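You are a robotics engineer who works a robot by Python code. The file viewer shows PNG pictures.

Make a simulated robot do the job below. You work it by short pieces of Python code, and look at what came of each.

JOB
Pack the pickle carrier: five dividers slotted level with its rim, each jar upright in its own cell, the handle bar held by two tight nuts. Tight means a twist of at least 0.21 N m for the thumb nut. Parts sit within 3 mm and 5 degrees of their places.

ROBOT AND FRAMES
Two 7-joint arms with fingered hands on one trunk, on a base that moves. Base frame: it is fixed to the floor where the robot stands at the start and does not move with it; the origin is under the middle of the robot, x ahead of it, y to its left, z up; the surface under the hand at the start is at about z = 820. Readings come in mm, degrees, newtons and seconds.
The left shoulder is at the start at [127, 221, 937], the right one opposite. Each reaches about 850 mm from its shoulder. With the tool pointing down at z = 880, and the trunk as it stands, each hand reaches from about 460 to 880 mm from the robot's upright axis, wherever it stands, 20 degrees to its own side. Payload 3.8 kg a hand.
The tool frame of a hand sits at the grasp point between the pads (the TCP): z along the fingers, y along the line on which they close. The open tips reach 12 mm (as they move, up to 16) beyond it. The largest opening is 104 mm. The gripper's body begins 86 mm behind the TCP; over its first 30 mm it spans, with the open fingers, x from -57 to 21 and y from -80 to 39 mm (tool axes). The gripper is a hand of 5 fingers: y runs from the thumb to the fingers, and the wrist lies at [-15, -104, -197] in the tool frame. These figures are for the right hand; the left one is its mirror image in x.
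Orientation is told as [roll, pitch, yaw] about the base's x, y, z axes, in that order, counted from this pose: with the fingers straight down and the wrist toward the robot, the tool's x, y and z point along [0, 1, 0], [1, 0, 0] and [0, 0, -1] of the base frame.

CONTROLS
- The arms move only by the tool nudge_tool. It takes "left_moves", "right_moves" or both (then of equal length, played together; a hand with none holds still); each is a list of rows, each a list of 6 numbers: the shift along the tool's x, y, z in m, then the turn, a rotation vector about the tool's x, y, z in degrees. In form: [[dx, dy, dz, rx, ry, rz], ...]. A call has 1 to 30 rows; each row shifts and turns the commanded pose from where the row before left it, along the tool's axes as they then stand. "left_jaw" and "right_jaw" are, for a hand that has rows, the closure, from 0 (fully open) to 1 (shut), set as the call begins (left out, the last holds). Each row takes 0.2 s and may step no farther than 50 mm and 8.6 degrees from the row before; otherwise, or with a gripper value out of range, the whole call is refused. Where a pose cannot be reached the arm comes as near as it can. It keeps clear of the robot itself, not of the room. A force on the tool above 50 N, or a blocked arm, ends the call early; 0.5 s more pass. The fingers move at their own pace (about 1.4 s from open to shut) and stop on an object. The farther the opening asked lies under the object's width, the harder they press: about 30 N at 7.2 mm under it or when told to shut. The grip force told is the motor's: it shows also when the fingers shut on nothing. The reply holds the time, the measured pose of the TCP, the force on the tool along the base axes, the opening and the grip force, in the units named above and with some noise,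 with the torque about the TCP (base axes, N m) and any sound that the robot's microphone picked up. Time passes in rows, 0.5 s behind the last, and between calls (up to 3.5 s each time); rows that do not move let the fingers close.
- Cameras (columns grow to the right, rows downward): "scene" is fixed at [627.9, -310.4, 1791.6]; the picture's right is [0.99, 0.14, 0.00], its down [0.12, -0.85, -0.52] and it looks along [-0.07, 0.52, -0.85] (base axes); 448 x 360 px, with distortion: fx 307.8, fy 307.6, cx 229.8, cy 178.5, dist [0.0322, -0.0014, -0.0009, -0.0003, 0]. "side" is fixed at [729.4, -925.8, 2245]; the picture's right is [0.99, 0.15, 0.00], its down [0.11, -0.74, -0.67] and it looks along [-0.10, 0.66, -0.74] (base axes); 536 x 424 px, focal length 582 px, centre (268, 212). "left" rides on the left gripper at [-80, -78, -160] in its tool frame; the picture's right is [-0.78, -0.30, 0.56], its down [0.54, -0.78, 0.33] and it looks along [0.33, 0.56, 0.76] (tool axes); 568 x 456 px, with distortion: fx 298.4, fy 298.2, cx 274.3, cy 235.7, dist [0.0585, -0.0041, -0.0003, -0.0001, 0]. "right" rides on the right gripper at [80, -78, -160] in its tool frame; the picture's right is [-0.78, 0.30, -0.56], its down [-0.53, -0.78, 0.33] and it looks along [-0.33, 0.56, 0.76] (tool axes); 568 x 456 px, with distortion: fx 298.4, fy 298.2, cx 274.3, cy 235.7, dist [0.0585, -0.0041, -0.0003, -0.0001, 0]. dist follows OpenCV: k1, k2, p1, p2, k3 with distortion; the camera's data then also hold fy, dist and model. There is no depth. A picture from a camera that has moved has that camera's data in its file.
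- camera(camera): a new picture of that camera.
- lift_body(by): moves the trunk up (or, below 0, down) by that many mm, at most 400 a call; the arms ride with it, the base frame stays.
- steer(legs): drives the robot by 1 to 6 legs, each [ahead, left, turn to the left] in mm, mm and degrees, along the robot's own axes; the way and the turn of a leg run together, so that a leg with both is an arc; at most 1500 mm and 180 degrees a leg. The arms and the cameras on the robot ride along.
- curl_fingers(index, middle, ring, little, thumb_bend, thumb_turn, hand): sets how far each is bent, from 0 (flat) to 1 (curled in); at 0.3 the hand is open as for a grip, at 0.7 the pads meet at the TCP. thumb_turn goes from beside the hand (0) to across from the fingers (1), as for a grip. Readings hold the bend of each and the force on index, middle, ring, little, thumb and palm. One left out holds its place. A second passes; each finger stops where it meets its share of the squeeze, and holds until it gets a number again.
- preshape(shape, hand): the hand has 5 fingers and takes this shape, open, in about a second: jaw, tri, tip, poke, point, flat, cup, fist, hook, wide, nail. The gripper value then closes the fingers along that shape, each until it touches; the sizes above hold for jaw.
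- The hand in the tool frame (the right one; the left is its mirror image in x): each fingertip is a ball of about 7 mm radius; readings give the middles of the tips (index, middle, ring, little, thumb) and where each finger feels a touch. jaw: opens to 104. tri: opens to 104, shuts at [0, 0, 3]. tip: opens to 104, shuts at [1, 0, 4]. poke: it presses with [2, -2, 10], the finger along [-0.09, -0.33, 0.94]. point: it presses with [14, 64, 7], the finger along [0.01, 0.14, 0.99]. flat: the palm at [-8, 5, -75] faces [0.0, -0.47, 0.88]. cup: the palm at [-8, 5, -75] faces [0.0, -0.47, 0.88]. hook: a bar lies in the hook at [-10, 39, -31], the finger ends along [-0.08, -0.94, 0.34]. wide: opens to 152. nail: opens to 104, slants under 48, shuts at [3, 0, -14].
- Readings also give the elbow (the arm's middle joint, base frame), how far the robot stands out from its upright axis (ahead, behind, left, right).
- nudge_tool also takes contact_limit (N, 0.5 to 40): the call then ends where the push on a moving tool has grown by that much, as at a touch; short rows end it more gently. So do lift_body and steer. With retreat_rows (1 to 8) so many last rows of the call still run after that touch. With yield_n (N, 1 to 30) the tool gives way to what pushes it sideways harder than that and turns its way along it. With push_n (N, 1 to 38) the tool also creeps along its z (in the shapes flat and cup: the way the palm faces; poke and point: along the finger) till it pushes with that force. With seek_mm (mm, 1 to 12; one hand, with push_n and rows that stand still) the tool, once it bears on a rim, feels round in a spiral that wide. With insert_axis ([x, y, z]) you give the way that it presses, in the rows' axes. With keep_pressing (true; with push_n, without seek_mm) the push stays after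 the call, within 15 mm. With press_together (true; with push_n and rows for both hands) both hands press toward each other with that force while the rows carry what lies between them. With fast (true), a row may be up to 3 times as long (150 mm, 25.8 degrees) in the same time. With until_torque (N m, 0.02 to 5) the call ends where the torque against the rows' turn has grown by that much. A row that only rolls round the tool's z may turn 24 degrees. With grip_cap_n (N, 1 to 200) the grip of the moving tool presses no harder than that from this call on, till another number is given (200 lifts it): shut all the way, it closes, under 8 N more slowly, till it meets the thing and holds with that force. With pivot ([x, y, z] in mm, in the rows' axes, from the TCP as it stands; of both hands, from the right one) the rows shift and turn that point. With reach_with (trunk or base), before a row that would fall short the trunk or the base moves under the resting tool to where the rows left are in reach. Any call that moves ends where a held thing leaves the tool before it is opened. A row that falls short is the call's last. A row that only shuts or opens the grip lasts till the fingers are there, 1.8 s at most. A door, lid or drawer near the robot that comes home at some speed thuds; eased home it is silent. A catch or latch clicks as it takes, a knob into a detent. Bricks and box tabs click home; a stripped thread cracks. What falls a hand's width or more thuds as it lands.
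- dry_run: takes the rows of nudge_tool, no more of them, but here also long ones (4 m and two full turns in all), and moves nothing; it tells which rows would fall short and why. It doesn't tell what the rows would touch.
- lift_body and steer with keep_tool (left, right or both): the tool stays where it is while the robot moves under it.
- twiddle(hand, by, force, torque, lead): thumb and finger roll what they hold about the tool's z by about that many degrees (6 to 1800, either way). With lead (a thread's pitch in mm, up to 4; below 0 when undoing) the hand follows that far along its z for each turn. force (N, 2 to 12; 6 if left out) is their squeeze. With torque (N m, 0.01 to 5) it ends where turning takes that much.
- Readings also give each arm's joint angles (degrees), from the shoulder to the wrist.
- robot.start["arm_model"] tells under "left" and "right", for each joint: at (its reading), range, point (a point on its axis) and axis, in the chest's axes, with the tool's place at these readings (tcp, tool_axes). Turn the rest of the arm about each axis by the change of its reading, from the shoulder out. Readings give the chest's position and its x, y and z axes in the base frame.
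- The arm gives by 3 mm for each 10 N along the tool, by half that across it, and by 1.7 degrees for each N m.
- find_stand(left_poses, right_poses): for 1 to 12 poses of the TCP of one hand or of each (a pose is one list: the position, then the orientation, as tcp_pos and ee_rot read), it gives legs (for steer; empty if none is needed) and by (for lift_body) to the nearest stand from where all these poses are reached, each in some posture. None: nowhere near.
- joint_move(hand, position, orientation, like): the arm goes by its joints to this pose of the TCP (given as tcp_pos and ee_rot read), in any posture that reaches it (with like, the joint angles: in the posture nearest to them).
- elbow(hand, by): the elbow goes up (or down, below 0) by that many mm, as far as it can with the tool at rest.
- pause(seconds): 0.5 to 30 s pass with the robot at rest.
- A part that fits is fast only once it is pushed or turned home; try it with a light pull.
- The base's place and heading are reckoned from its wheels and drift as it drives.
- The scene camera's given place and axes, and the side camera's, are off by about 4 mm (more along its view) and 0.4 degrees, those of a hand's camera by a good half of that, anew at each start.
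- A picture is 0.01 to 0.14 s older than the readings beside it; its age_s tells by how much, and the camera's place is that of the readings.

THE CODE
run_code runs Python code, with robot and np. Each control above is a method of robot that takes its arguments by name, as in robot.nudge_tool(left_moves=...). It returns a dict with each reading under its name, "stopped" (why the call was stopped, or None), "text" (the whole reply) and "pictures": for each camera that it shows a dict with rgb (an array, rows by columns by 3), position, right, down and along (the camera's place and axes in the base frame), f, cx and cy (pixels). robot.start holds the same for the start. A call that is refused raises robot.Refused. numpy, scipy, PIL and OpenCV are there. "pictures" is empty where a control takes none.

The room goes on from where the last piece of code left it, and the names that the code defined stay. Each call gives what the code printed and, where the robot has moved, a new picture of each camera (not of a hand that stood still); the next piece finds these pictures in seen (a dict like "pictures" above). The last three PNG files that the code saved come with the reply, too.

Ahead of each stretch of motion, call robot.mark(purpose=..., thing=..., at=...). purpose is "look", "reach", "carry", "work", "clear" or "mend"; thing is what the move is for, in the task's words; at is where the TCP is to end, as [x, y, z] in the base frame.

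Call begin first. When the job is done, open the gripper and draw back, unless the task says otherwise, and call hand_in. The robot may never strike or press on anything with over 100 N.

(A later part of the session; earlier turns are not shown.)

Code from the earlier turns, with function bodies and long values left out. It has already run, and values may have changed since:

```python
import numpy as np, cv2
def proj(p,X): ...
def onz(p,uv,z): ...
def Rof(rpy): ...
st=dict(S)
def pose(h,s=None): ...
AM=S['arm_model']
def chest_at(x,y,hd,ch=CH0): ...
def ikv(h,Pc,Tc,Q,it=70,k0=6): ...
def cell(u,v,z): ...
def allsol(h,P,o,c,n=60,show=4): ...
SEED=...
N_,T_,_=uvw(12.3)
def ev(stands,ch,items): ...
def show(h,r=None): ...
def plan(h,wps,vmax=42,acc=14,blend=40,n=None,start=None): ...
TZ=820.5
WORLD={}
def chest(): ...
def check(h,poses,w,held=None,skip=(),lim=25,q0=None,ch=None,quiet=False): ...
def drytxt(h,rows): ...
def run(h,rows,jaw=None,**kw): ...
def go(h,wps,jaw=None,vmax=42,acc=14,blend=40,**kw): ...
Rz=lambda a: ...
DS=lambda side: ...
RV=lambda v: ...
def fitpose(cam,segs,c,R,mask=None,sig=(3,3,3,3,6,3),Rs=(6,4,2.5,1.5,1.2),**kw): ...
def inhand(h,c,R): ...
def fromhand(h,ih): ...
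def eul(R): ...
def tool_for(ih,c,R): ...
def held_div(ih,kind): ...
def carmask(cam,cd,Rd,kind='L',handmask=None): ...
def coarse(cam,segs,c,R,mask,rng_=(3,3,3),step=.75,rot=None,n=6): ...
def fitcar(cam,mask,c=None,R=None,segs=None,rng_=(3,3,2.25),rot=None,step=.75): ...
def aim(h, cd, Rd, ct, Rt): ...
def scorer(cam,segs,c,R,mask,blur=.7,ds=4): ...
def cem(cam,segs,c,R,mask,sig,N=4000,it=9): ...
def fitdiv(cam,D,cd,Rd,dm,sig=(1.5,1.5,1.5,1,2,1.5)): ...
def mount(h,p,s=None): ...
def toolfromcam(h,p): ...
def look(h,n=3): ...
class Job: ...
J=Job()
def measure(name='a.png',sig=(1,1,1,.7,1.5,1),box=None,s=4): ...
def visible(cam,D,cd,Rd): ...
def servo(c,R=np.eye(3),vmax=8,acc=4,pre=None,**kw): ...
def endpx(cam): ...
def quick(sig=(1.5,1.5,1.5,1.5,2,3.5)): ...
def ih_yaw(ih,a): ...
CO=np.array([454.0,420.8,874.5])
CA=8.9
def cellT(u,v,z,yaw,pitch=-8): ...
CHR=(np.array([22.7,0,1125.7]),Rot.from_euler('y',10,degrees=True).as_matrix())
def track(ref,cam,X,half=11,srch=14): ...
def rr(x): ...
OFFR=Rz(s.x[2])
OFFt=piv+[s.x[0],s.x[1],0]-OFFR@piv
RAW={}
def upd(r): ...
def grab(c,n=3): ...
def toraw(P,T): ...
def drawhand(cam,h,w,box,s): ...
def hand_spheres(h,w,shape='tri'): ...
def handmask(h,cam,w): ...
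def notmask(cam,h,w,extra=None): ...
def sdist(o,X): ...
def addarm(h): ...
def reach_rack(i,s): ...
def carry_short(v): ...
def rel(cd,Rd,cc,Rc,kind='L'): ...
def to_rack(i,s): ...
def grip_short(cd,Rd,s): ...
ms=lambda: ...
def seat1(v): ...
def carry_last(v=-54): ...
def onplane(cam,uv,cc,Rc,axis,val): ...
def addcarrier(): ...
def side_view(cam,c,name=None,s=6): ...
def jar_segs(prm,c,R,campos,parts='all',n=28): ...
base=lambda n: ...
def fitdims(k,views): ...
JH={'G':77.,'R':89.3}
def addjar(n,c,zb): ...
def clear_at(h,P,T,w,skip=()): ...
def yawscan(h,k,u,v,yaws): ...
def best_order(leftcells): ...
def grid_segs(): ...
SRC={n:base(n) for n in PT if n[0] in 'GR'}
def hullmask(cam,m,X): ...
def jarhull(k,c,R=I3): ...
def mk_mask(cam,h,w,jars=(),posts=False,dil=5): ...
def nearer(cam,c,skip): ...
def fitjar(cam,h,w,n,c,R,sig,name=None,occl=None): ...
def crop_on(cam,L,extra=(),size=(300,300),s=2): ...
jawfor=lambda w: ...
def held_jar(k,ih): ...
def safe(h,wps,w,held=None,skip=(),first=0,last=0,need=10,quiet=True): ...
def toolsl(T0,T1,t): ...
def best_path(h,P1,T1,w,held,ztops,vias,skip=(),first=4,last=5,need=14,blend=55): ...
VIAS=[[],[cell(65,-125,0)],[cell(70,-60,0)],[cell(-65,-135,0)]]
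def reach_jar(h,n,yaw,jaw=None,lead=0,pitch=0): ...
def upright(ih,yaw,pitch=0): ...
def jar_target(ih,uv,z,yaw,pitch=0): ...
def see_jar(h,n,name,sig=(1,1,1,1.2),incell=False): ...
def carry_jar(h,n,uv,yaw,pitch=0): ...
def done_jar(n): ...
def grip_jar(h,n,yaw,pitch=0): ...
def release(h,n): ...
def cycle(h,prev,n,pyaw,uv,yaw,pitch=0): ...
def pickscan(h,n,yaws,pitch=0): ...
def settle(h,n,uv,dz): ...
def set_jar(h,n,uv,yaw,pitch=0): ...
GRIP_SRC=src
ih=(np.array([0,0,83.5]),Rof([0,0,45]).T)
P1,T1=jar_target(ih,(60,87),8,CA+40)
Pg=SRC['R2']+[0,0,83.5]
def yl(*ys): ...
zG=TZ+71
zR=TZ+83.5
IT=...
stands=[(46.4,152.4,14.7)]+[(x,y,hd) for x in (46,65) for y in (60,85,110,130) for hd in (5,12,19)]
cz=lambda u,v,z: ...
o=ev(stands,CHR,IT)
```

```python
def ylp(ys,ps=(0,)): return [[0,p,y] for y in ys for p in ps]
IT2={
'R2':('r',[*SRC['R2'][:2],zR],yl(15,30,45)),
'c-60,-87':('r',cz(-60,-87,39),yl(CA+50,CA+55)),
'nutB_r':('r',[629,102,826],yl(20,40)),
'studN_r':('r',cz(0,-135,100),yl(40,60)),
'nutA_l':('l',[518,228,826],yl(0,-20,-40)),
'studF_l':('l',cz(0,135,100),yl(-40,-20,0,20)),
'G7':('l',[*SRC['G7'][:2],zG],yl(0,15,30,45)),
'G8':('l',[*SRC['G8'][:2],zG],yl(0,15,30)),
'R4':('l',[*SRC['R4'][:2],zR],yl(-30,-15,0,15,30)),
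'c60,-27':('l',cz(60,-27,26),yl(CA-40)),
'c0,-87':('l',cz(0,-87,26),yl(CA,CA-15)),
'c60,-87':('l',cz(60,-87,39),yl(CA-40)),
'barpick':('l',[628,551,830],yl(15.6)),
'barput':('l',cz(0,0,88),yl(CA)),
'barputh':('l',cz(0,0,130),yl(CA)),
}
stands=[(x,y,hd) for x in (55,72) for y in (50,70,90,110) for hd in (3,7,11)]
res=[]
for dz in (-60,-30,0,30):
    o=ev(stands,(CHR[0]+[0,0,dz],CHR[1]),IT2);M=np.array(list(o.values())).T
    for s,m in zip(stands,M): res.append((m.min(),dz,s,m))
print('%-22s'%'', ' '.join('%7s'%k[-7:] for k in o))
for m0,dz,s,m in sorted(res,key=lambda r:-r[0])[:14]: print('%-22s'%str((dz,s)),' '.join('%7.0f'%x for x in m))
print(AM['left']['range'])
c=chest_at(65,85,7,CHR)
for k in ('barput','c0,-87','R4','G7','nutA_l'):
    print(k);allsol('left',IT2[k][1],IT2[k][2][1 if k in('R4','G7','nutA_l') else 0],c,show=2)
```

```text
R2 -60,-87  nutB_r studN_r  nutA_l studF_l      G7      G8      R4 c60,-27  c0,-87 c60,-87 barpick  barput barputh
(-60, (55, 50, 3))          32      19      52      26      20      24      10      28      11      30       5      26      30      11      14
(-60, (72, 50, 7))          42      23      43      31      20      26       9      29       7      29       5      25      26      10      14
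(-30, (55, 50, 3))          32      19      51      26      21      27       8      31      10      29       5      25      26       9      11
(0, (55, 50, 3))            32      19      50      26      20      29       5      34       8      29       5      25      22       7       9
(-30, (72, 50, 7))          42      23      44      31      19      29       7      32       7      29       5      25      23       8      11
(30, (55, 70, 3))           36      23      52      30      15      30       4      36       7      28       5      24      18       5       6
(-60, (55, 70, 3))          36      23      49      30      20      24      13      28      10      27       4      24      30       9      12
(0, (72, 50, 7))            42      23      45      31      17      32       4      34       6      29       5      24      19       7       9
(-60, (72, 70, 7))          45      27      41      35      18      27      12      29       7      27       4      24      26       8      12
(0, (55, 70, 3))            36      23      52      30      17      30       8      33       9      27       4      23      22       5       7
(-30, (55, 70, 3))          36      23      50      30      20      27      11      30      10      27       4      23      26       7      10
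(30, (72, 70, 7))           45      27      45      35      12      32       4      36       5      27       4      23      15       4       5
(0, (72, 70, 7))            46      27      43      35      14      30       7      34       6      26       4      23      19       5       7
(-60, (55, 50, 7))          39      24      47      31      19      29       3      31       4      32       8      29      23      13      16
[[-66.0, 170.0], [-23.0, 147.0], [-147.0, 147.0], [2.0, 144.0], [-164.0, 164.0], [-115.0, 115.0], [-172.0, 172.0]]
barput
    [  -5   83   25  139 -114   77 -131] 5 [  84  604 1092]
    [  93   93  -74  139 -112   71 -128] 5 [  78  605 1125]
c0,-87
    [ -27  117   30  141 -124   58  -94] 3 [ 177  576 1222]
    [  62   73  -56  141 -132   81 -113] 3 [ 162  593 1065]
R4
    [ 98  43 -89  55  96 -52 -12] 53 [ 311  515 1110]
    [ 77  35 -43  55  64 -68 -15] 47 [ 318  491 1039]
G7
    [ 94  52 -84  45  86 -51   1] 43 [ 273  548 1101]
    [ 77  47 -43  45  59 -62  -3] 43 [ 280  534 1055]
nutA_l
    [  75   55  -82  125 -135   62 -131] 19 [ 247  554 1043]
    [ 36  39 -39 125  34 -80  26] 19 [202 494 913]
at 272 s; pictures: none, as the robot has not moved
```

```python
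look('left',1)
sv=WORLD.pop('other')
for P,y in (([650,645,965],25),([670,660,955],28),([688,671,945],30),([688,671,945],20)):
    rows,ps=plan('left',[(np.array(P,float),Rof([0,0,y]))],vmax=25,acc=8)
    print(P,y,robot.dry_run(left_moves=rows)['text'][:300].replace('\n',' | '))
    b,q=check('left',ps,40,lim=40)
WORLD['other']=sv
```

```text
[650, 645, 965] 25 every row is in reach | left fingertips at the last pose, as now bent (base frame): [[671.0, 642.0, 962.0], [664.0, 658.0, 962.0], [634.0, 662.0, 1022.0], [629.0, 672.0, 1028.0], [634.0, 635.0, 963.0]]
6 rows; q [-54. 143.  49.  63.  99. -47.  36.] elbow [ 224.  594. 1209.] margin (4, 2, 5) err 0.0 near {}
[670, 660, 955] 28 every row is in reach | left fingertips at the last pose, as now bent (base frame): [[691.0, 658.0, 952.0], [683.0, 674.0, 952.0], [653.0, 676.0, 1012.0], [647.0, 686.0, 1018.0], [654.0, 649.0, 953.0]]
7 rows; q [-60. 147.  53.  52. 100. -48.  34.] elbow [ 245.  582. 1190.] margin (0, 2, 5) err 7.1 near {}
[688, 671, 945] 30 left hand would fall short: row 7, 8 (row 7: joint 1, 2 at its end (1 is at the shoulder); short by 7.0 mm and 0.0 degrees; another posture of the arm reaches the last pose; with reach_with the robot looks for a place from which the rows are in reach) | left fingertips at the last pose, as now bent (b
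8 rows; q [-66. 147.  60.  41.  98. -50.  30.] elbow [ 251.  582. 1168.] margin (0, 2, 5) err 53.7 near {'G7l': (37.5, 7, (-7, 27, 4))}
[688, 671, 945] 20 left hand would fall short: row 7, 8 (row 7: joint 1, 2 at its end (1 is at the shoulder); short by 5.0 mm and 0.0 degrees; another posture of the arm reaches the last pose; with reach_with the robot looks for a place from which the rows are in reach) | left fingertips at the last pose, as now bent (b
8 rows; q [-66. 147.  59.  39. 108. -48.  14.] elbow [ 251.  582. 1167.] margin (0, 2, 5) err 48.5 near {'G7l': (37.5, 7, (-7, 27, 4)), 'wall': (39.8, 7, (11, 46, -30))}
at 272 s; pictures: scene, side
```

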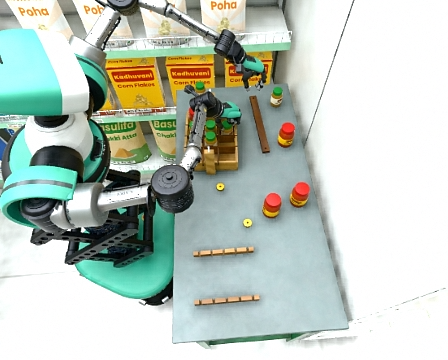

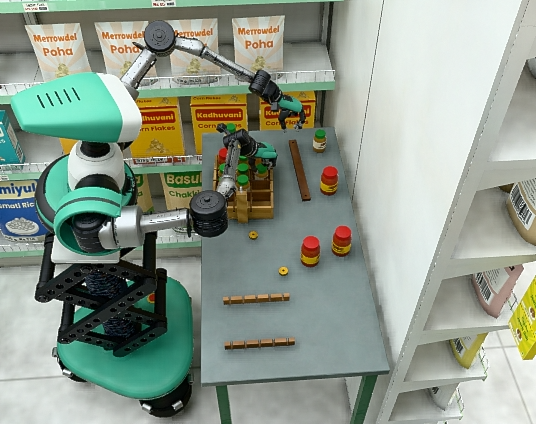

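```python
def run2(rl,rr,jl=None,jr=None,**kw):
    n=max(len(rl),len(rr));Z=[[0.]*6]
    a=dict(left_moves=rl+Z*(n-len(rl)),right_moves=rr+Z*(n-len(rr)),**kw)
    if jl is not None: a['left_jaw']=float(jl)
    if jr is not None: a['right_jaw']=float(jr)
    r=upd(robot.nudge_tool(**a))
    s=[l for l in r['text'].split('\n') if 'sound' in l or 'heard' in l]
    if s: print(s)
    if r['stopped']: print('STOPPED',r['stopped'])
    return r
rl,ps=plan('left',[(np.array([660,652,962.]),Rof([0,0,26]))],vmax=18,acc=6)
print(drytxt('left',rl))
if release('right','G1'):
    h='right';n='R3';G=SRC[n]+[0,0,JH['R']-3.5];Tq=Rof([0,0,15])
    rr=best_path(h,G+[0,0,32],Tq,66,None,(965,990,1015,1040),VIAS)
    if rr is not None:
        # lift clear of the lids before the fingers open wider
        robot.mark(purpose='reach',thing='jar',at=G.round().tolist())
        k=4;run(h,rr[:k]) if False else None
        p,T=pose(h);print('open clearance',clear_at(h,p,T,52),clear_at(h,p+[0,0,10],T,60),clear_at(h,p+[0,0,25],T,66))
```

```text
every row is in reach
  path z 965 n 14 clear 23.6 G1l
open clearance (np.float64(5.960419918220737), 'G1l') (np.float64(10.029102735525907), 'G1l') (np.float64(18.726409069207595), 'G4l')
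at 274 s; pictures: scene, right, side
```

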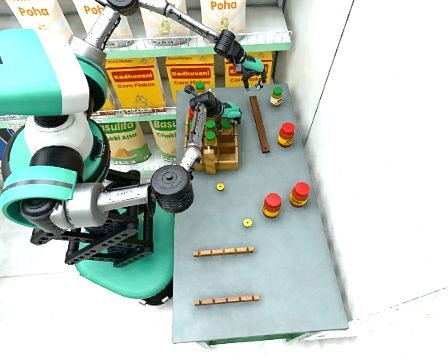

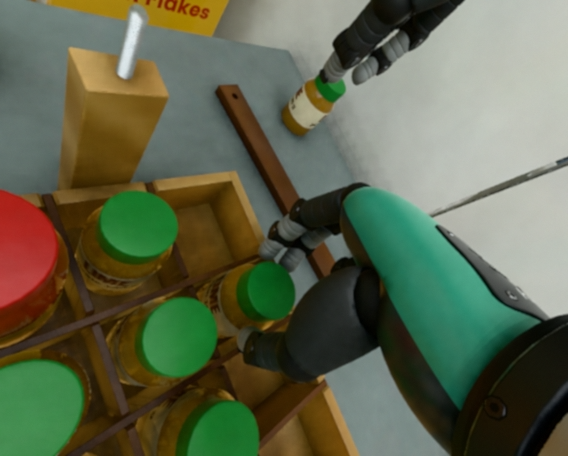

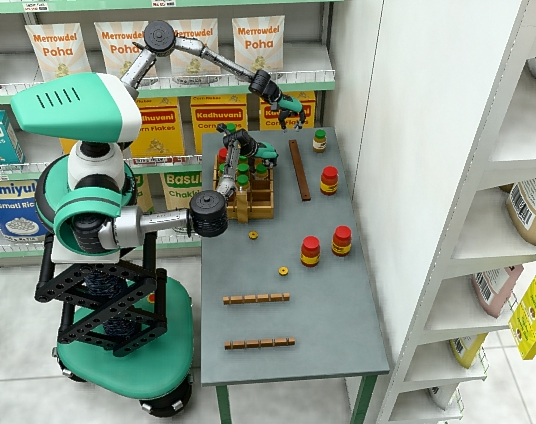

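```python
r=run2(rl,rr,jl=jawfor(46),jr=jawfor(59));show('left');show('right');addarm('left')
ok=(not r['stopped']) and grip_jar('right','R3',15) and carry_jar('right','R3',(60,87),45);print(ok)
```

```text
left pos [658.4, 652.1, 962.5] rot [-0.1, 0.0, 25.97] F [0.6, -0.9, 0.2] M [0.01, 0.0, 0.0] w 45.9 gf 0.1 ff [0.0, 0.1, 0.0, 0.1, 0.0, 0.0]
   q [-54.7, 145.9, 46.2, 58.8, 103.6, -45.5, 33.6] elbow [236.9, 582.8, 1208.4] stopped None
right pos [794.9, 211.7, 937.2] rot [-0.1, 0.0, 15.07] F [-0.1, 0.2, -0.9] M [-0.02, 0.05, -0.02] w 60.3 gf 0.0 ff [0.0, 0.0, 0.0, 0.0, 0.0, 0.1]
   q [102.5, 21.1, -92.3, 52.4, 71.3, -59.6, 37.1] elbow [449.0, -48.1, 1130.3] stopped None
  jar at [792.8  215.82 817.43] vs [793.52 214.97 820.5 ]
right pos [791.8, 216.2, 901.2] rot [-0.1, 0.1, 15.07] F [-0.5, 0.0, -0.7] M [-0.03, 0.02, -0.03] w 39.9 gf 23.9 ff [12.0, 12.1, 0.0, 0.0, 23.9, 0.0]
   q [99.2, 20.6, -92.8, 52.5, 68.9, -56.8, 39.1] elbow [447.3, -42.5, 1115.8] stopped None
  held: moved [ 0.18 -0.07  0.22] tilt [0.52 0.03] in hand [-0.67  0.03 83.33]
  path z 1026 n 19 clear 18.8 G1l
right pos [498.3, 517.8, 967.4] rot [-0.3, -0.3, 53.77] F [0.0, -0.6, -2.3] M [0.0, 0.01, -0.02] w 39.8 gf 23.4 ff [11.6, 12.0, 0.1, 0.1, 23.0, 0.0]
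   q [105.8, -8.4, -90.0, 65.3, 72.3, -62.0, 40.6] elbow [408.5, 98.4, 1151.1] stopped None
  slip [-0.51 -0.2   0.32]
  carrier [452.69 421.54 873.22] [0.87 0.37 9.02] | jar base [61.61 87.91  9.36] lid [60.91 89.   98.65]
True
at 286 s; pictures: scene, right, left, side, a.png, b.png
```

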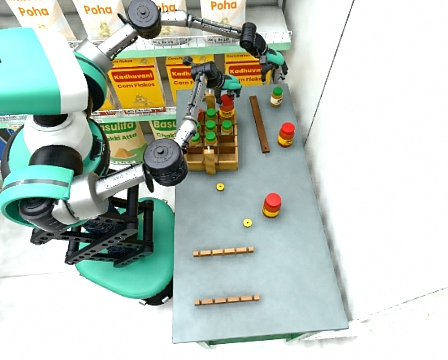

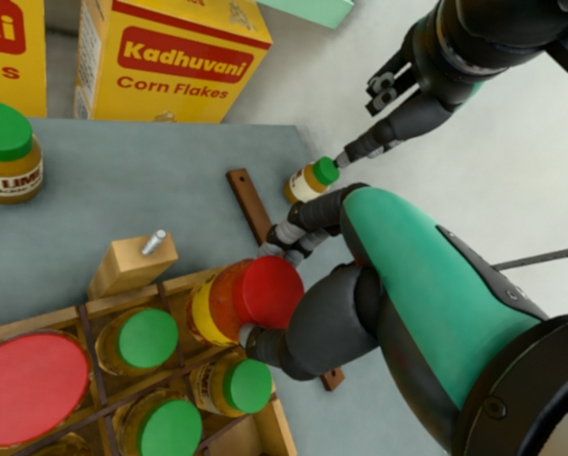

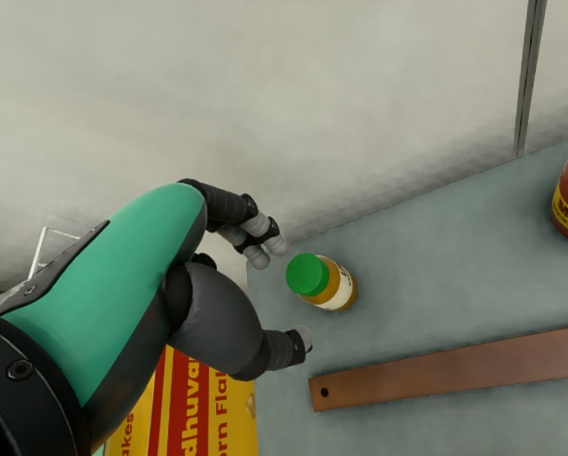

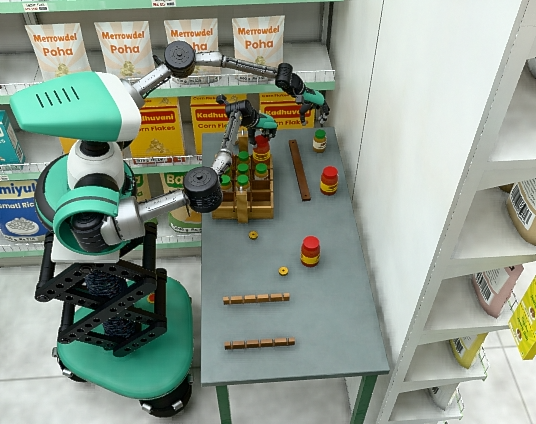

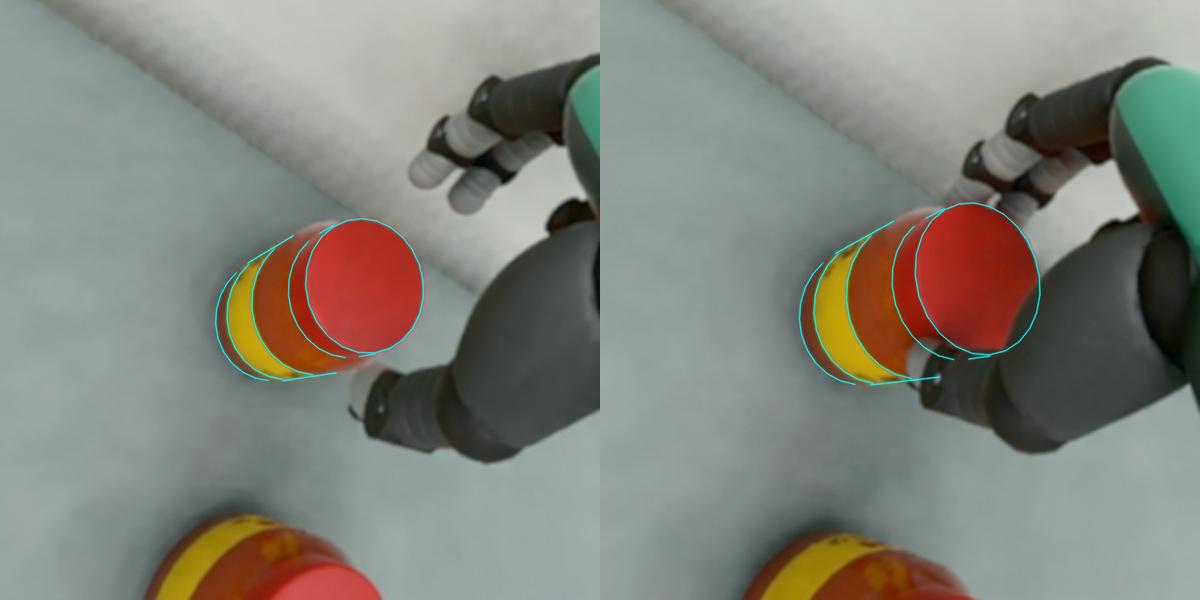

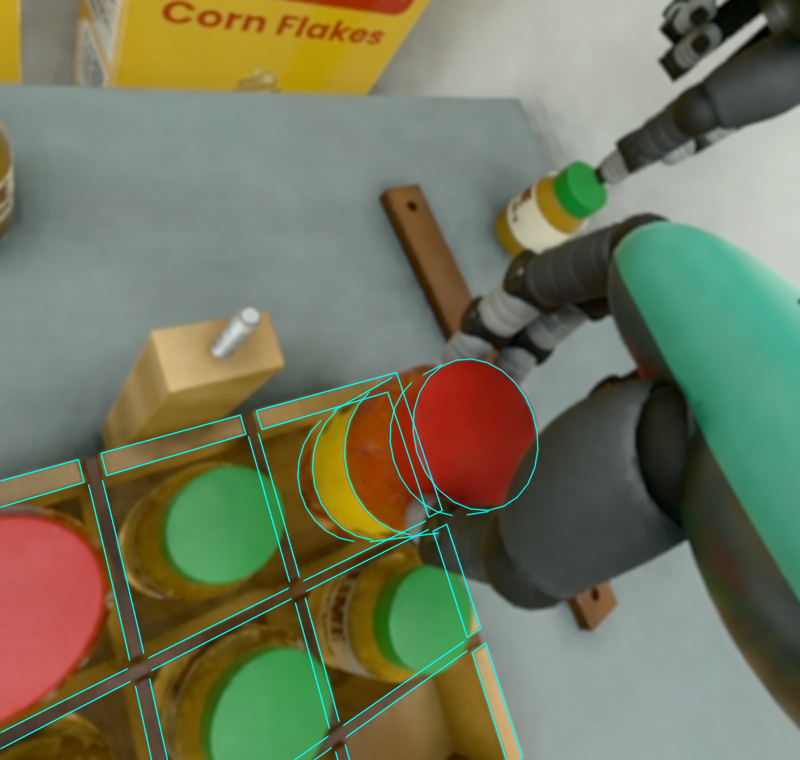

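```python
def flat(uv):
    X=J.cc+J.Rc@[uv[0],uv[1],0];J.Rc=Rz(eul(J.Rc)[2]);J.cc=X-J.Rc@[uv[0],uv[1],0]
def set_jar(h,n,uv,yaw,pitch=0):
    flat(uv)
    Pa,T1=jar_target(J.ih,uv,3,CA+yaw,pitch);Pb,_=jar_target(J.ih,uv,-47.5,CA+yaw,pitch)
    r=go(h,[(Pa,T1),(Pb,T1)],vmax=5,acc=4,blend=2,contact_limit=3.5);show(h)
    see_jar(h,n,'c.png',incell=True)
    return J.c[2]<-41.5 and np.linalg.norm(J.c[:2]-uv)<2.4
print(set_jar('right','R3',(60,87),45))
```

```text
right pos [495.5, 514.8, 912.4] rot [-0.6, 0.2, 53.77] F [0.7, 0.2, -0.5] M [0.0, 0.01, 0.01] w 39.8 gf 23.8 ff [11.8, 12.5, 0.0, 0.0, 23.2, 0.0]
   q [99.7, -8.0, -91.7, 66.7, 65.9, -59.8, 42.8] elbow [413.4, 95.8, 1116.7] stopped None
  carrier [453.56 420.67 872.3 ] [0.84 0.15 9.08] | jar base [ 59.04  84.72 -45.87] lid [58.72 86.5  43.41]
False
at 289 s; pictures: scene, right, side, c.png
```

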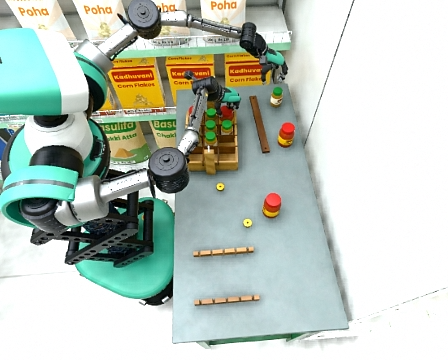

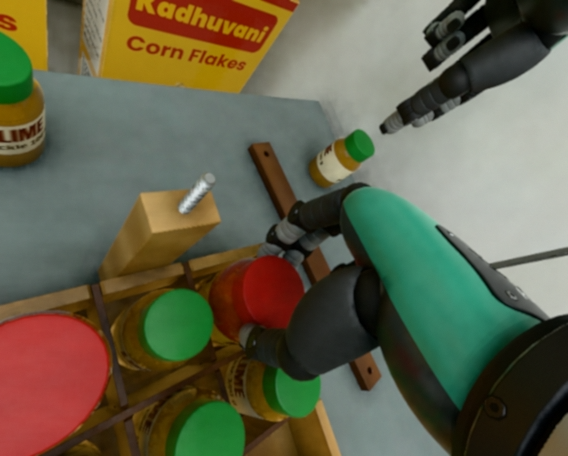

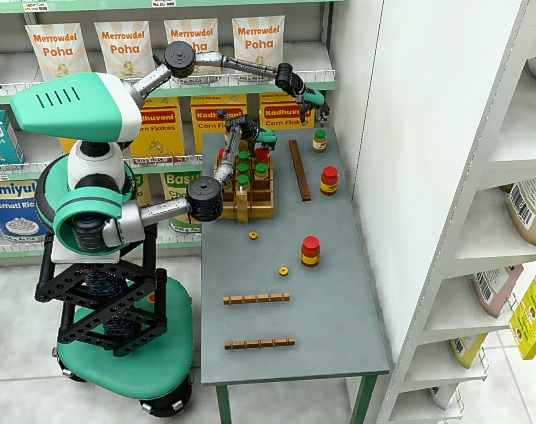

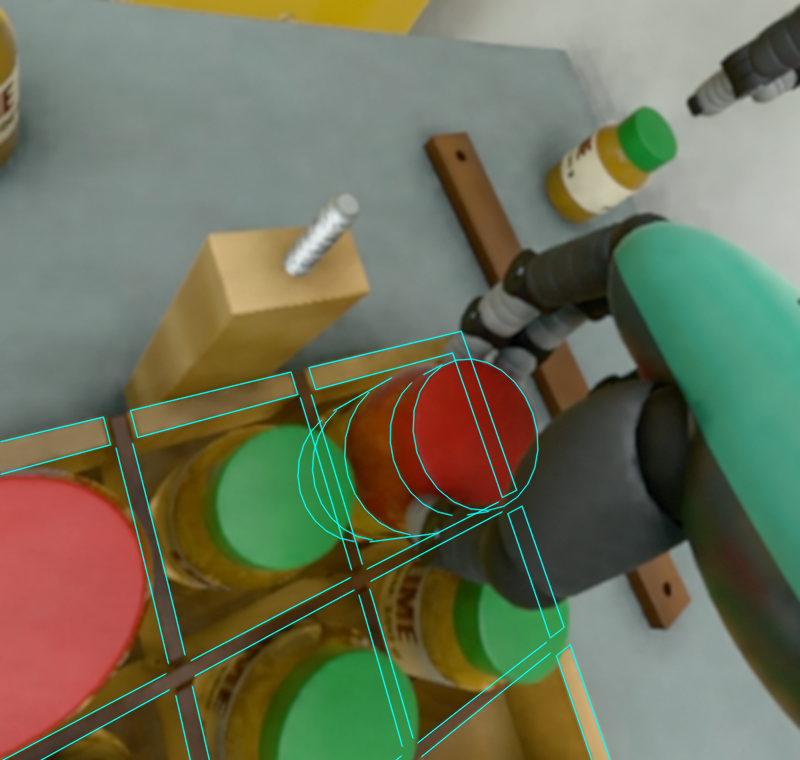

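```python
PIC_stud1=[(look('right',6),J.cc.copy(),J.Rc.copy())]
if release('right','R3'):
    ok=reach_jar('right','R2',35);print(ok)
refR=look('right',6);refL=look('left',6)
c=chest_at(52,62,4,CHR)
for h in ('left','right'):
    P,T=pose(h);q0=np.array(st[h+'_joint angles'],float)
    for s in np.linspace(0,1,6)[1:]:
        cc=chest_at(46.4+s*5.6,152.4-s*90.4,14.7-10.7*s,CHR)
        Q,e,m,pts=ikv(h,(cc[1].T@(P-cc[0]))[None],(cc[1].T@T)[None],q0[None],it=20,k0=4);q0=Q[0];el=cc[1]@pts[0,3]+cc[0]
        print(h,q0.round(),round(e[0],1),round(m[0]),el.round(),round(el@T_))
```

```text
R2 grip clearance (np.float64(74.79999999999995), 'table')
  path z 990 n 15 clear 35.4 R3l
right pos [705.5, 161.2, 936.5] rot [0.1, -0.2, 35.47] F [-0.7, 0.0, -0.3] M [0.02, 0.03, -0.02] w 56.3 gf 0.0 ff [0.0, 0.0, 0.0, 0.0, 0.0, 0.1]
   q [99.5, 45.6, -86.4, 87.2, 74.7, -58.8, 25.0] elbow [425.4, -165.9, 1117.5] stopped None
True
left [-53. 139.  46.  62. 101. -46.  33.] 0.0 8 [ 235.  581. 1208.] 518
left [-51. 135.  44.  62. 102. -46.  30.] 0.0 12 [ 236.  570. 1206.] 507
left [-50. 131.  42.  61. 103. -45.  27.] 0.0 16 [ 238.  557. 1205.] 494
left [-48. 128.  40.  60. 105. -45.  24.] 0.0 18 [ 241.  543. 1203.] 479
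left [-46. 124.  37.  59. 106. -45.  20.] 0.0 20 [ 244.  528. 1199.] 464
right [ 99.  39. -86.  85.  73. -59.  27.] 0.0 56 [ 430. -173. 1117.] -261
right [ 99.  33. -86.  81.  73. -59.  27.] 0.0 56 [ 431. -174. 1116.] -262
right [ 99.  26. -86.  76.  72. -60.  27.] 0.0 49 [ 430. -173. 1115.] -261
right [ 99.  19. -85.  71.  72. -59.  26.] 0.0 42 [ 427. -171. 1115.] -258
right [ 99.  12. -85.  65.  72. -59.  25.] 0.0 35 [ 422. -167. 1115.] -253
at 294 s; pictures: scene, right, side
```

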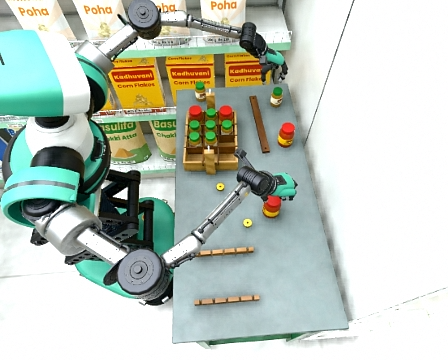

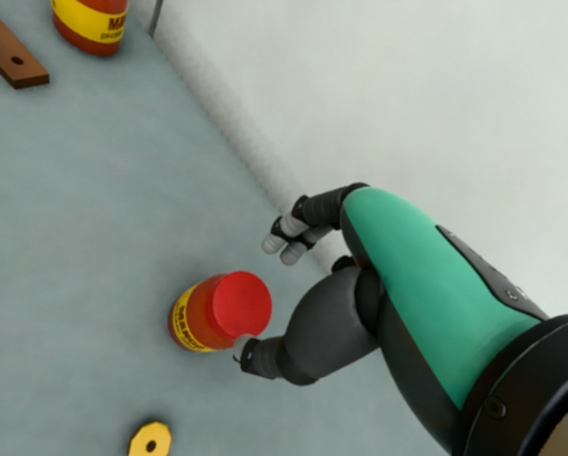

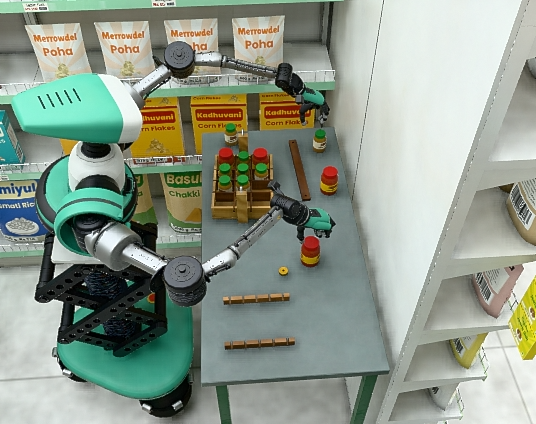

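```python
robot.mark(purpose='reach',thing='jar',at=[688,671,892])
r=upd(robot.steer(legs=[[-9.2,-90.1,-10.7]],keep_tool='both'));print(r['stopped'],RAW['robot x, y, heading']);show('left');show('right')
cR=look('right',6);cL=look('left',6)
FE={'right':[[664.2,421,832.7],[629.5,102.3,832.7],SRC['R2']+[0,0,89.3],SRC['R4']+[0,0,10]],'left':[[591.5,680.9,832.7],SRC['G7']+[0,0,77],SRC['G7']+[-10,-10,20]]}
A=[];B=[]
for h,ref,cam in (('right',refR,cR),('left',refL,cL)):
    for X in FE[h]:
        X=np.array(X,float);a=proj(ref,X)[0]
        hf=30 if X[2]>890 else 11
        try: b,s=track(ref,cam,X,half=hf,srch=14)
        except Exception as e: print(e);continue
        Xn=onz(cam,b,X[2]);Xn=np.ravel(Xn);print(h,X.round(1),a.round(1),round(float(s),3),(X-Xn).round(2))
        if s>.9: A.append(Xn[:2]);B.append(X[:2])
```

```text
None [52.5, 57.0, 3.9]
left pos [658.9, 651.6, 963.2] rot [-0.1, 0.0, 25.97] F [0.0, 0.6, -0.3] M [0.01, -0.02, -0.04] w 45.9 gf 0.1 ff [0.0, 0.0, 0.0, 0.1, 0.0, 0.0]
   q [-50.4, 124.8, 43.3, 56.5, 104.1, -46.6, 19.8] elbow [240.7, 525.5, 1193.1] stopped None
right pos [706.6, 161.0, 937.5] rot [0.0, 0.0, 34.97] F [0.3, 0.5, 1.1] M [-0.02, 0.03, -0.01] w 56.3 gf 0.1 ff [0.1, 0.0, 0.0, 0.0, 0.1, 0.1]
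   q [98.8, 11.7, -85.5, 62.7, 73.1, -58.8, 23.6] elbow [417.1, -161.1, 1115.6] stopped None
right [664.2 421.  832.7] [16.1 58.2] 0.988 [-1.39  0.03  0.  ]
right [629.5 102.3 832.7] [151.1 444. ] 0.991 [-1.81 -0.97  0.  ]
right [702.9 160.9 909.8] [244.4 301.6] 0.996 [-1.33 -0.68  0.  ]
right [737.4 468.9 830.5] [88.2 23. ] 0.982 [-0.27  0.37  0.  ]
left [591.5 680.9 832.7] [324.2 391.9] 0.983 [ 0.22 -0.36  0.  ]
left [687.5 671.1 897.5] [303.6 273.6] 0.993 [ 0.08 -0.19  0.  ]
left [677.5 661.1 840.5] [339.9 296.5] 0.995 [-0.04 -0.16  0.  ]
at 297 s; pictures: scene, side
```

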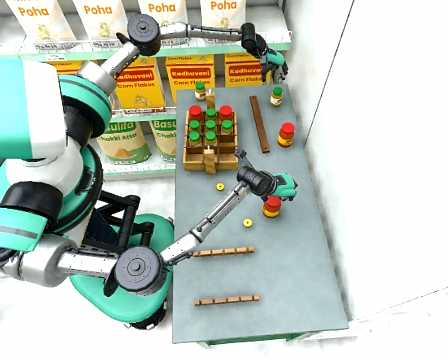

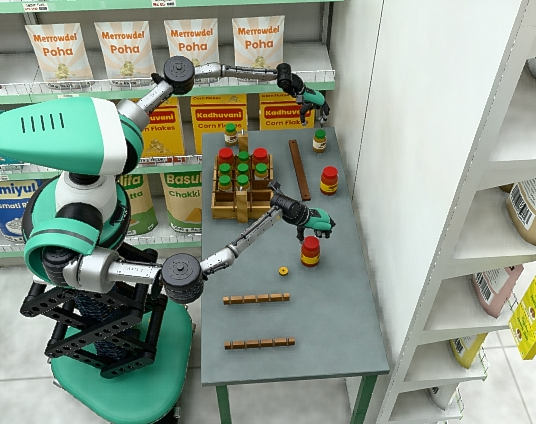

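```python
A=np.array(A);B=np.array(B);a0=A.mean(0);b0=B.mean(0);H=(A-a0).T@(B-b0);th=np.degrees(np.arctan2(H[0,1]-H[1,0],H[0,0]+H[1,1]))
Rn=Rz(th);tn=np.r_[b0,0]-Rn@np.r_[a0,0];print(th,tn)
OFFR[:]=Rn@OFFR;OFFt[:]=Rn@OFFt+tn
upd(dict(RAW));look('right',2);look('left',2);addarm('right')
print(chest()[0]);pickscan('left','G7',(0,10,20,26,35))
ih=(np.array([0,0,71.]),Rof([0,0,26]).T)
for uv,ys in (((60,-27),(-50,-40,-30)),((0,-87),(-30,-15,0))):
  for yaw in ys:
    P1,T1=jar_target(ih,uv,8,CA+yaw);P0,_=jar_target(ih,uv,-45,CA+yaw)
    print(uv,yaw,end=' ');check('left',[(P1+[0,0,z],T1) for z in (50,50,50,25,0)]+[(P0,T1)],45,None,lim=20,q0=[-20,115,40,120,100,-60,50])
```

```text
-0.16493856768047555 [-1.95  1.65  0.  ]
[  66.6   65.  1126.3]
G7 0:33wall/m0e131 10:34wall/m0e75 20:36wall/m0e22 26:38wall/m0e0 35:42wall/m2e0
(60, -27) -50 6 rows; q [-32. 102.  33. 109. 112. -44. -28.] elbow [ 138.  575. 1160.] margin (34, 1, 5) err 0.0 near {'wu1': (12.9, 5, (10, 29, 4)), 'D+': (15.8, 5, (0, -29, 3)), 'X0': (13.8, 5, (0, -29, 3)), 'X-': (13.2, 5, (-7, 29, 4)), 'G6': (17.5, 5, (0, -29, 3)), 'G6l': (18.6, 5, (0, -34, -14)), 'G1': (8.2, 5, (0, -29, 3)), 'G1l': (7.7, 5, (0, -34, -14))}
(60, -27) -40 6 rows; q [-28. 100.  30. 113. 100. -42. -10.] elbow [ 129.  577. 1155.] margin (31, 4, 5) err 0.0 near {'wu1': (12.4, 5, (10, 29, 4)), 'D+': (14.2, 5, (0, -29, 3)), 'X0': (14.4, 5, (0, -29, 3)), 'X-': (13.3, 5, (-7, 29, 4)), 'G6': (12.9, 5, (0, -29, 3)), 'G6l': (12.9, 5, (0, -34, -14)), 'G4l': (19.9, 5, (0, -34, -14)), 'G1': (12.6, 5, (0, -29, 3)), 'G1l': (13.3, 5, (0, -34, -14))}
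(60, -27) -30 6 rows; q [-25.  99.  27. 117.  87. -43.   9.] elbow [ 125.  578. 1153.] margin (27, 4, 5) err 0.0 near {'wu1': (12.3, 5, (10, 29, 4)), 'D+': (13.3, 5, (0, -29, 3)), 'X0': (15.8, 5, (0, -29, 3)), 'X-': (13.8, 5, (-7, 29, 4)), 'G6': (8.8, 5, (0, -29, 3)), 'G6l': (7.6, 5, (0, -34, -14)), 'G1': (17.3, 5, (0, -29, 3)), 'G1l': (19.1, 5, (0, -34, -14))}
(0, -87) -30 6 rows; q [-21.  95.  24. 133.  73. -48.  28.] elbow [ 112.  580. 1140.] margin (11, 4, 5) err 0.0 near {'post-1': (4.9, 5, (-11, 34, -53)), 'wv-1': (14.4, 5, (-7, 29, 4)), 'stud-1': (14.9, 5, (-13, 28, -78)), 'D+': (11.6, 5, (10, 29, 4)), 'D-': (13.0, 5, (0, -29, 3)), 'X-': (18.3, 5, (0, -29, 3))}
(0, -87) -15 6 rows; q [-20. 100.  23. 137.  61. -53.  54.] elbow [ 125.  577. 1161.] margin (7, 4, 4) err 0.0 near {'post-1': (13.9, 5, (-12, 31, -65)), 'wv-1': (18.3, 5, (-7, 29, 4)), 'stud-1': (19.9, 5, (-2, 15, -90)), 'D+': (11.5, 5, (-7, 29, 4)), 'D-': (13.0, 5, (0, -29, 3)), 'G6l': (18.9, 5, (42, 18, -32))}
(0, -87) 0 6 rows; q [-22. 109.  24. 139.  55. -59.  79.] elbow [ 150.  565. 1196.] margin (5, 4, 5) err 0.0 near {'D+': (11.5, 5, (-7, 29, 4)), 'D-': (13.0, 5, (0, -29, 3)), 'G6l': (14.1, 5, (42, 18, -32))}
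at 297 s; pictures: none, as the robot has not moved
```

```python
src=GRIP_SRC.replace("go(h,[(G,Tq)],jaw=jawfor(2*JR[k]+16),vmax=14,acc=5)",
"wps=[(G,Tq)] if np.linalg.norm((pose(h)[0]-G)[:2])<8 else [(G+[0,0,36],Tq,18),(G,Tq)]\n    rows=plan(h,wps,vmax=14 if len(wps)==1 else 18,acc=5)[0];d=drytxt(h,rows)\n    if not d.startswith('every'): print(d);return False\n    run(h,rows,jaw=jawfor(2*JR[k]+16))")
GRIP_SRC=src;exec(src)
robot.mark(purpose='reach',thing='jar',at=[688,671,892])
ok=grip_jar('left','G7',26);print(ok)
```

```text
jar at [688.09 670.99 822.43] vs [687.53 671.07 820.5 ]
left pos [687.3, 670.7, 894.1] rot [-0.1, 0.0, 25.8] F [0.5, -0.4, -0.9] M [0.02, 0.02, 0.0] w 29.8 gf 14.1 ff [6.9, 6.7, 0.0, 0.1, 13.8, 0.0]
   q [-67.4, 135.0, 42.5, 35.3, 124.1, -40.0, 5.5] elbow [297.4, 498.4, 1146.8] stopped None
  held: moved [-1.42 -0.54 -0.53] tilt [-0.02 -0.31] in hand [ 0.07 -1.92 70.48]
True
at 302 s; pictures: scene, left, side, a.png
```

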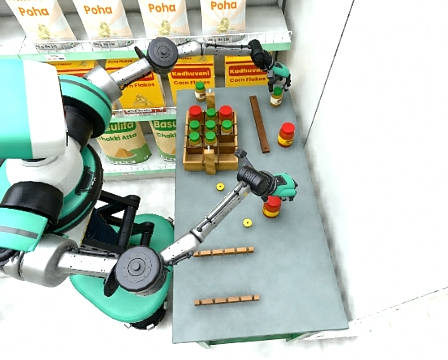

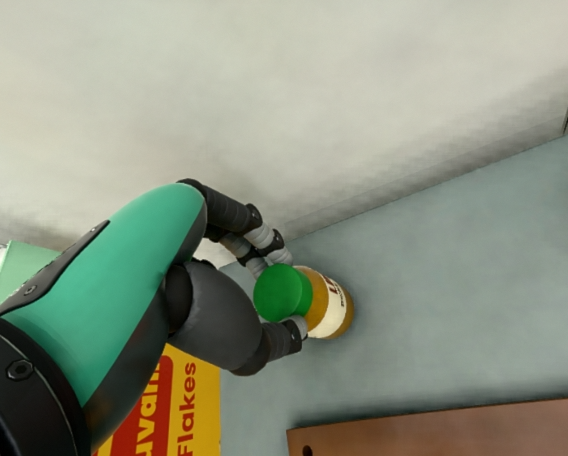

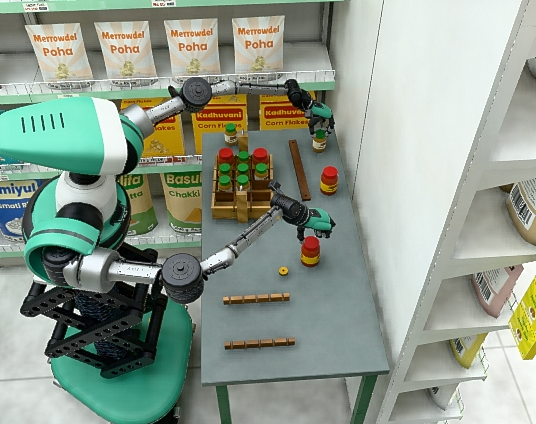

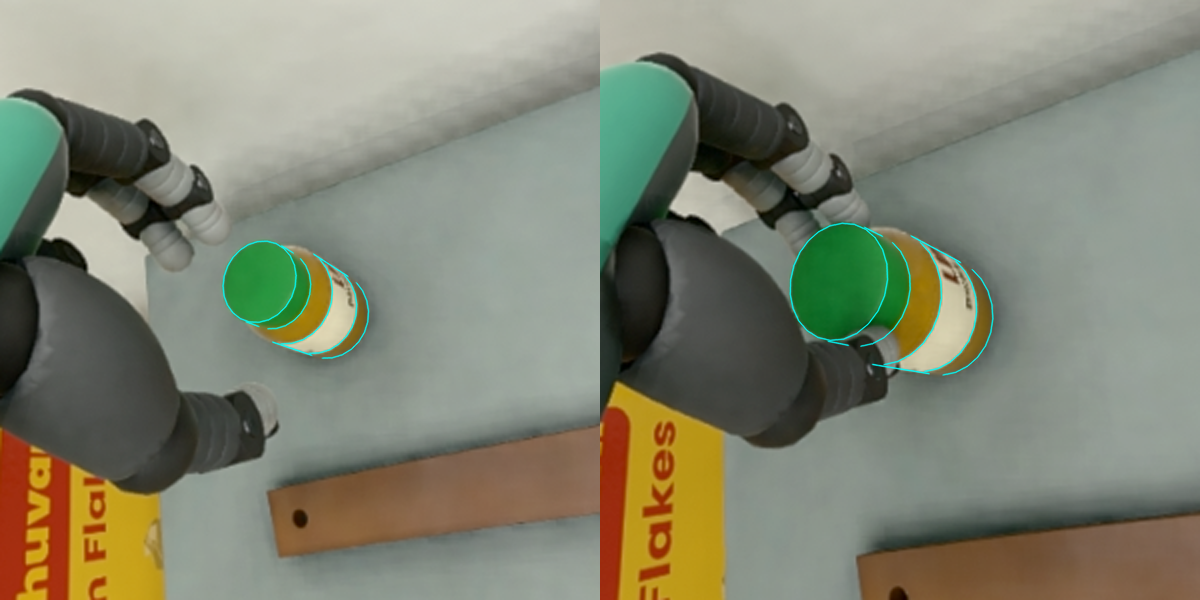

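```python
VIAS=[[],[np.array([600,480,0.])],[np.array([580,440,0.])],[np.array([380,480,0.])],[np.array([520,600,0.])]]
J.cc=np.array([453.5,420.8,874.5]);J.Rc=Rz(8.95)
ok=carry_jar('left','G7',(60,-27),-40) and set_jar('left','G7',(60,-27),-40);print(ok)
```

```text
path z 999 n 15 clear 12.4 G1l
left pos [519.2, 401.5, 955.4] rot [-0.2, 0.6, -30.7] F [0.8, -0.1, -1.0] M [0.0, -0.01, -0.02] w 30.1 gf 14.1 ff [7.2, 7.0, 0.0, 0.0, 13.7, 0.1]
   q [-18.3, 102.8, 28.0, 112.8, 105.4, -49.0, -8.5] elbow [127.6, 574.6, 1177.5] stopped None
  slip [-0.45 -0.52 -0.7 ]
  carrier [452.66 420.61 875.32] [0.07 0.06 8.66] | jar base [ 60.9  -29.75  10.15] lid [ 61.82 -29.95  87.15]
STOPPED stopped in row 13 (left hand): the force on the tool changed by as much as was asked; the commanded pose now lies on the row's line, as far along as the tool got
left pos [517.6, 404.1, 903.4] rot [0.0, -0.4, -31.3] F [0.4, -0.1, -1.4] M [0.03, 0.0, 0.01] w 30.1 gf 14.4 ff [7.3, 7.4, 0.0, 0.0, 14.0, 0.0]
   q [-23.1, 101.4, 24.5, 113.2, 102.0, -41.1, -10.6] elbow [128.6, 577.2, 1164.4] stopped stopped in row 13 (left hand): the force on the tool changed by as much as was asked; the commanded pose now lies on the row's line, as far along as the tool got
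  carrier [453.97 420.76 874.68] [-0.01  0.19  8.61] | jar base [ 61.32 -26.33 -42.16] lid [ 60.81 -25.92  34.83]
True
at 308 s; pictures: scene, left, side, b.png, c.png
```

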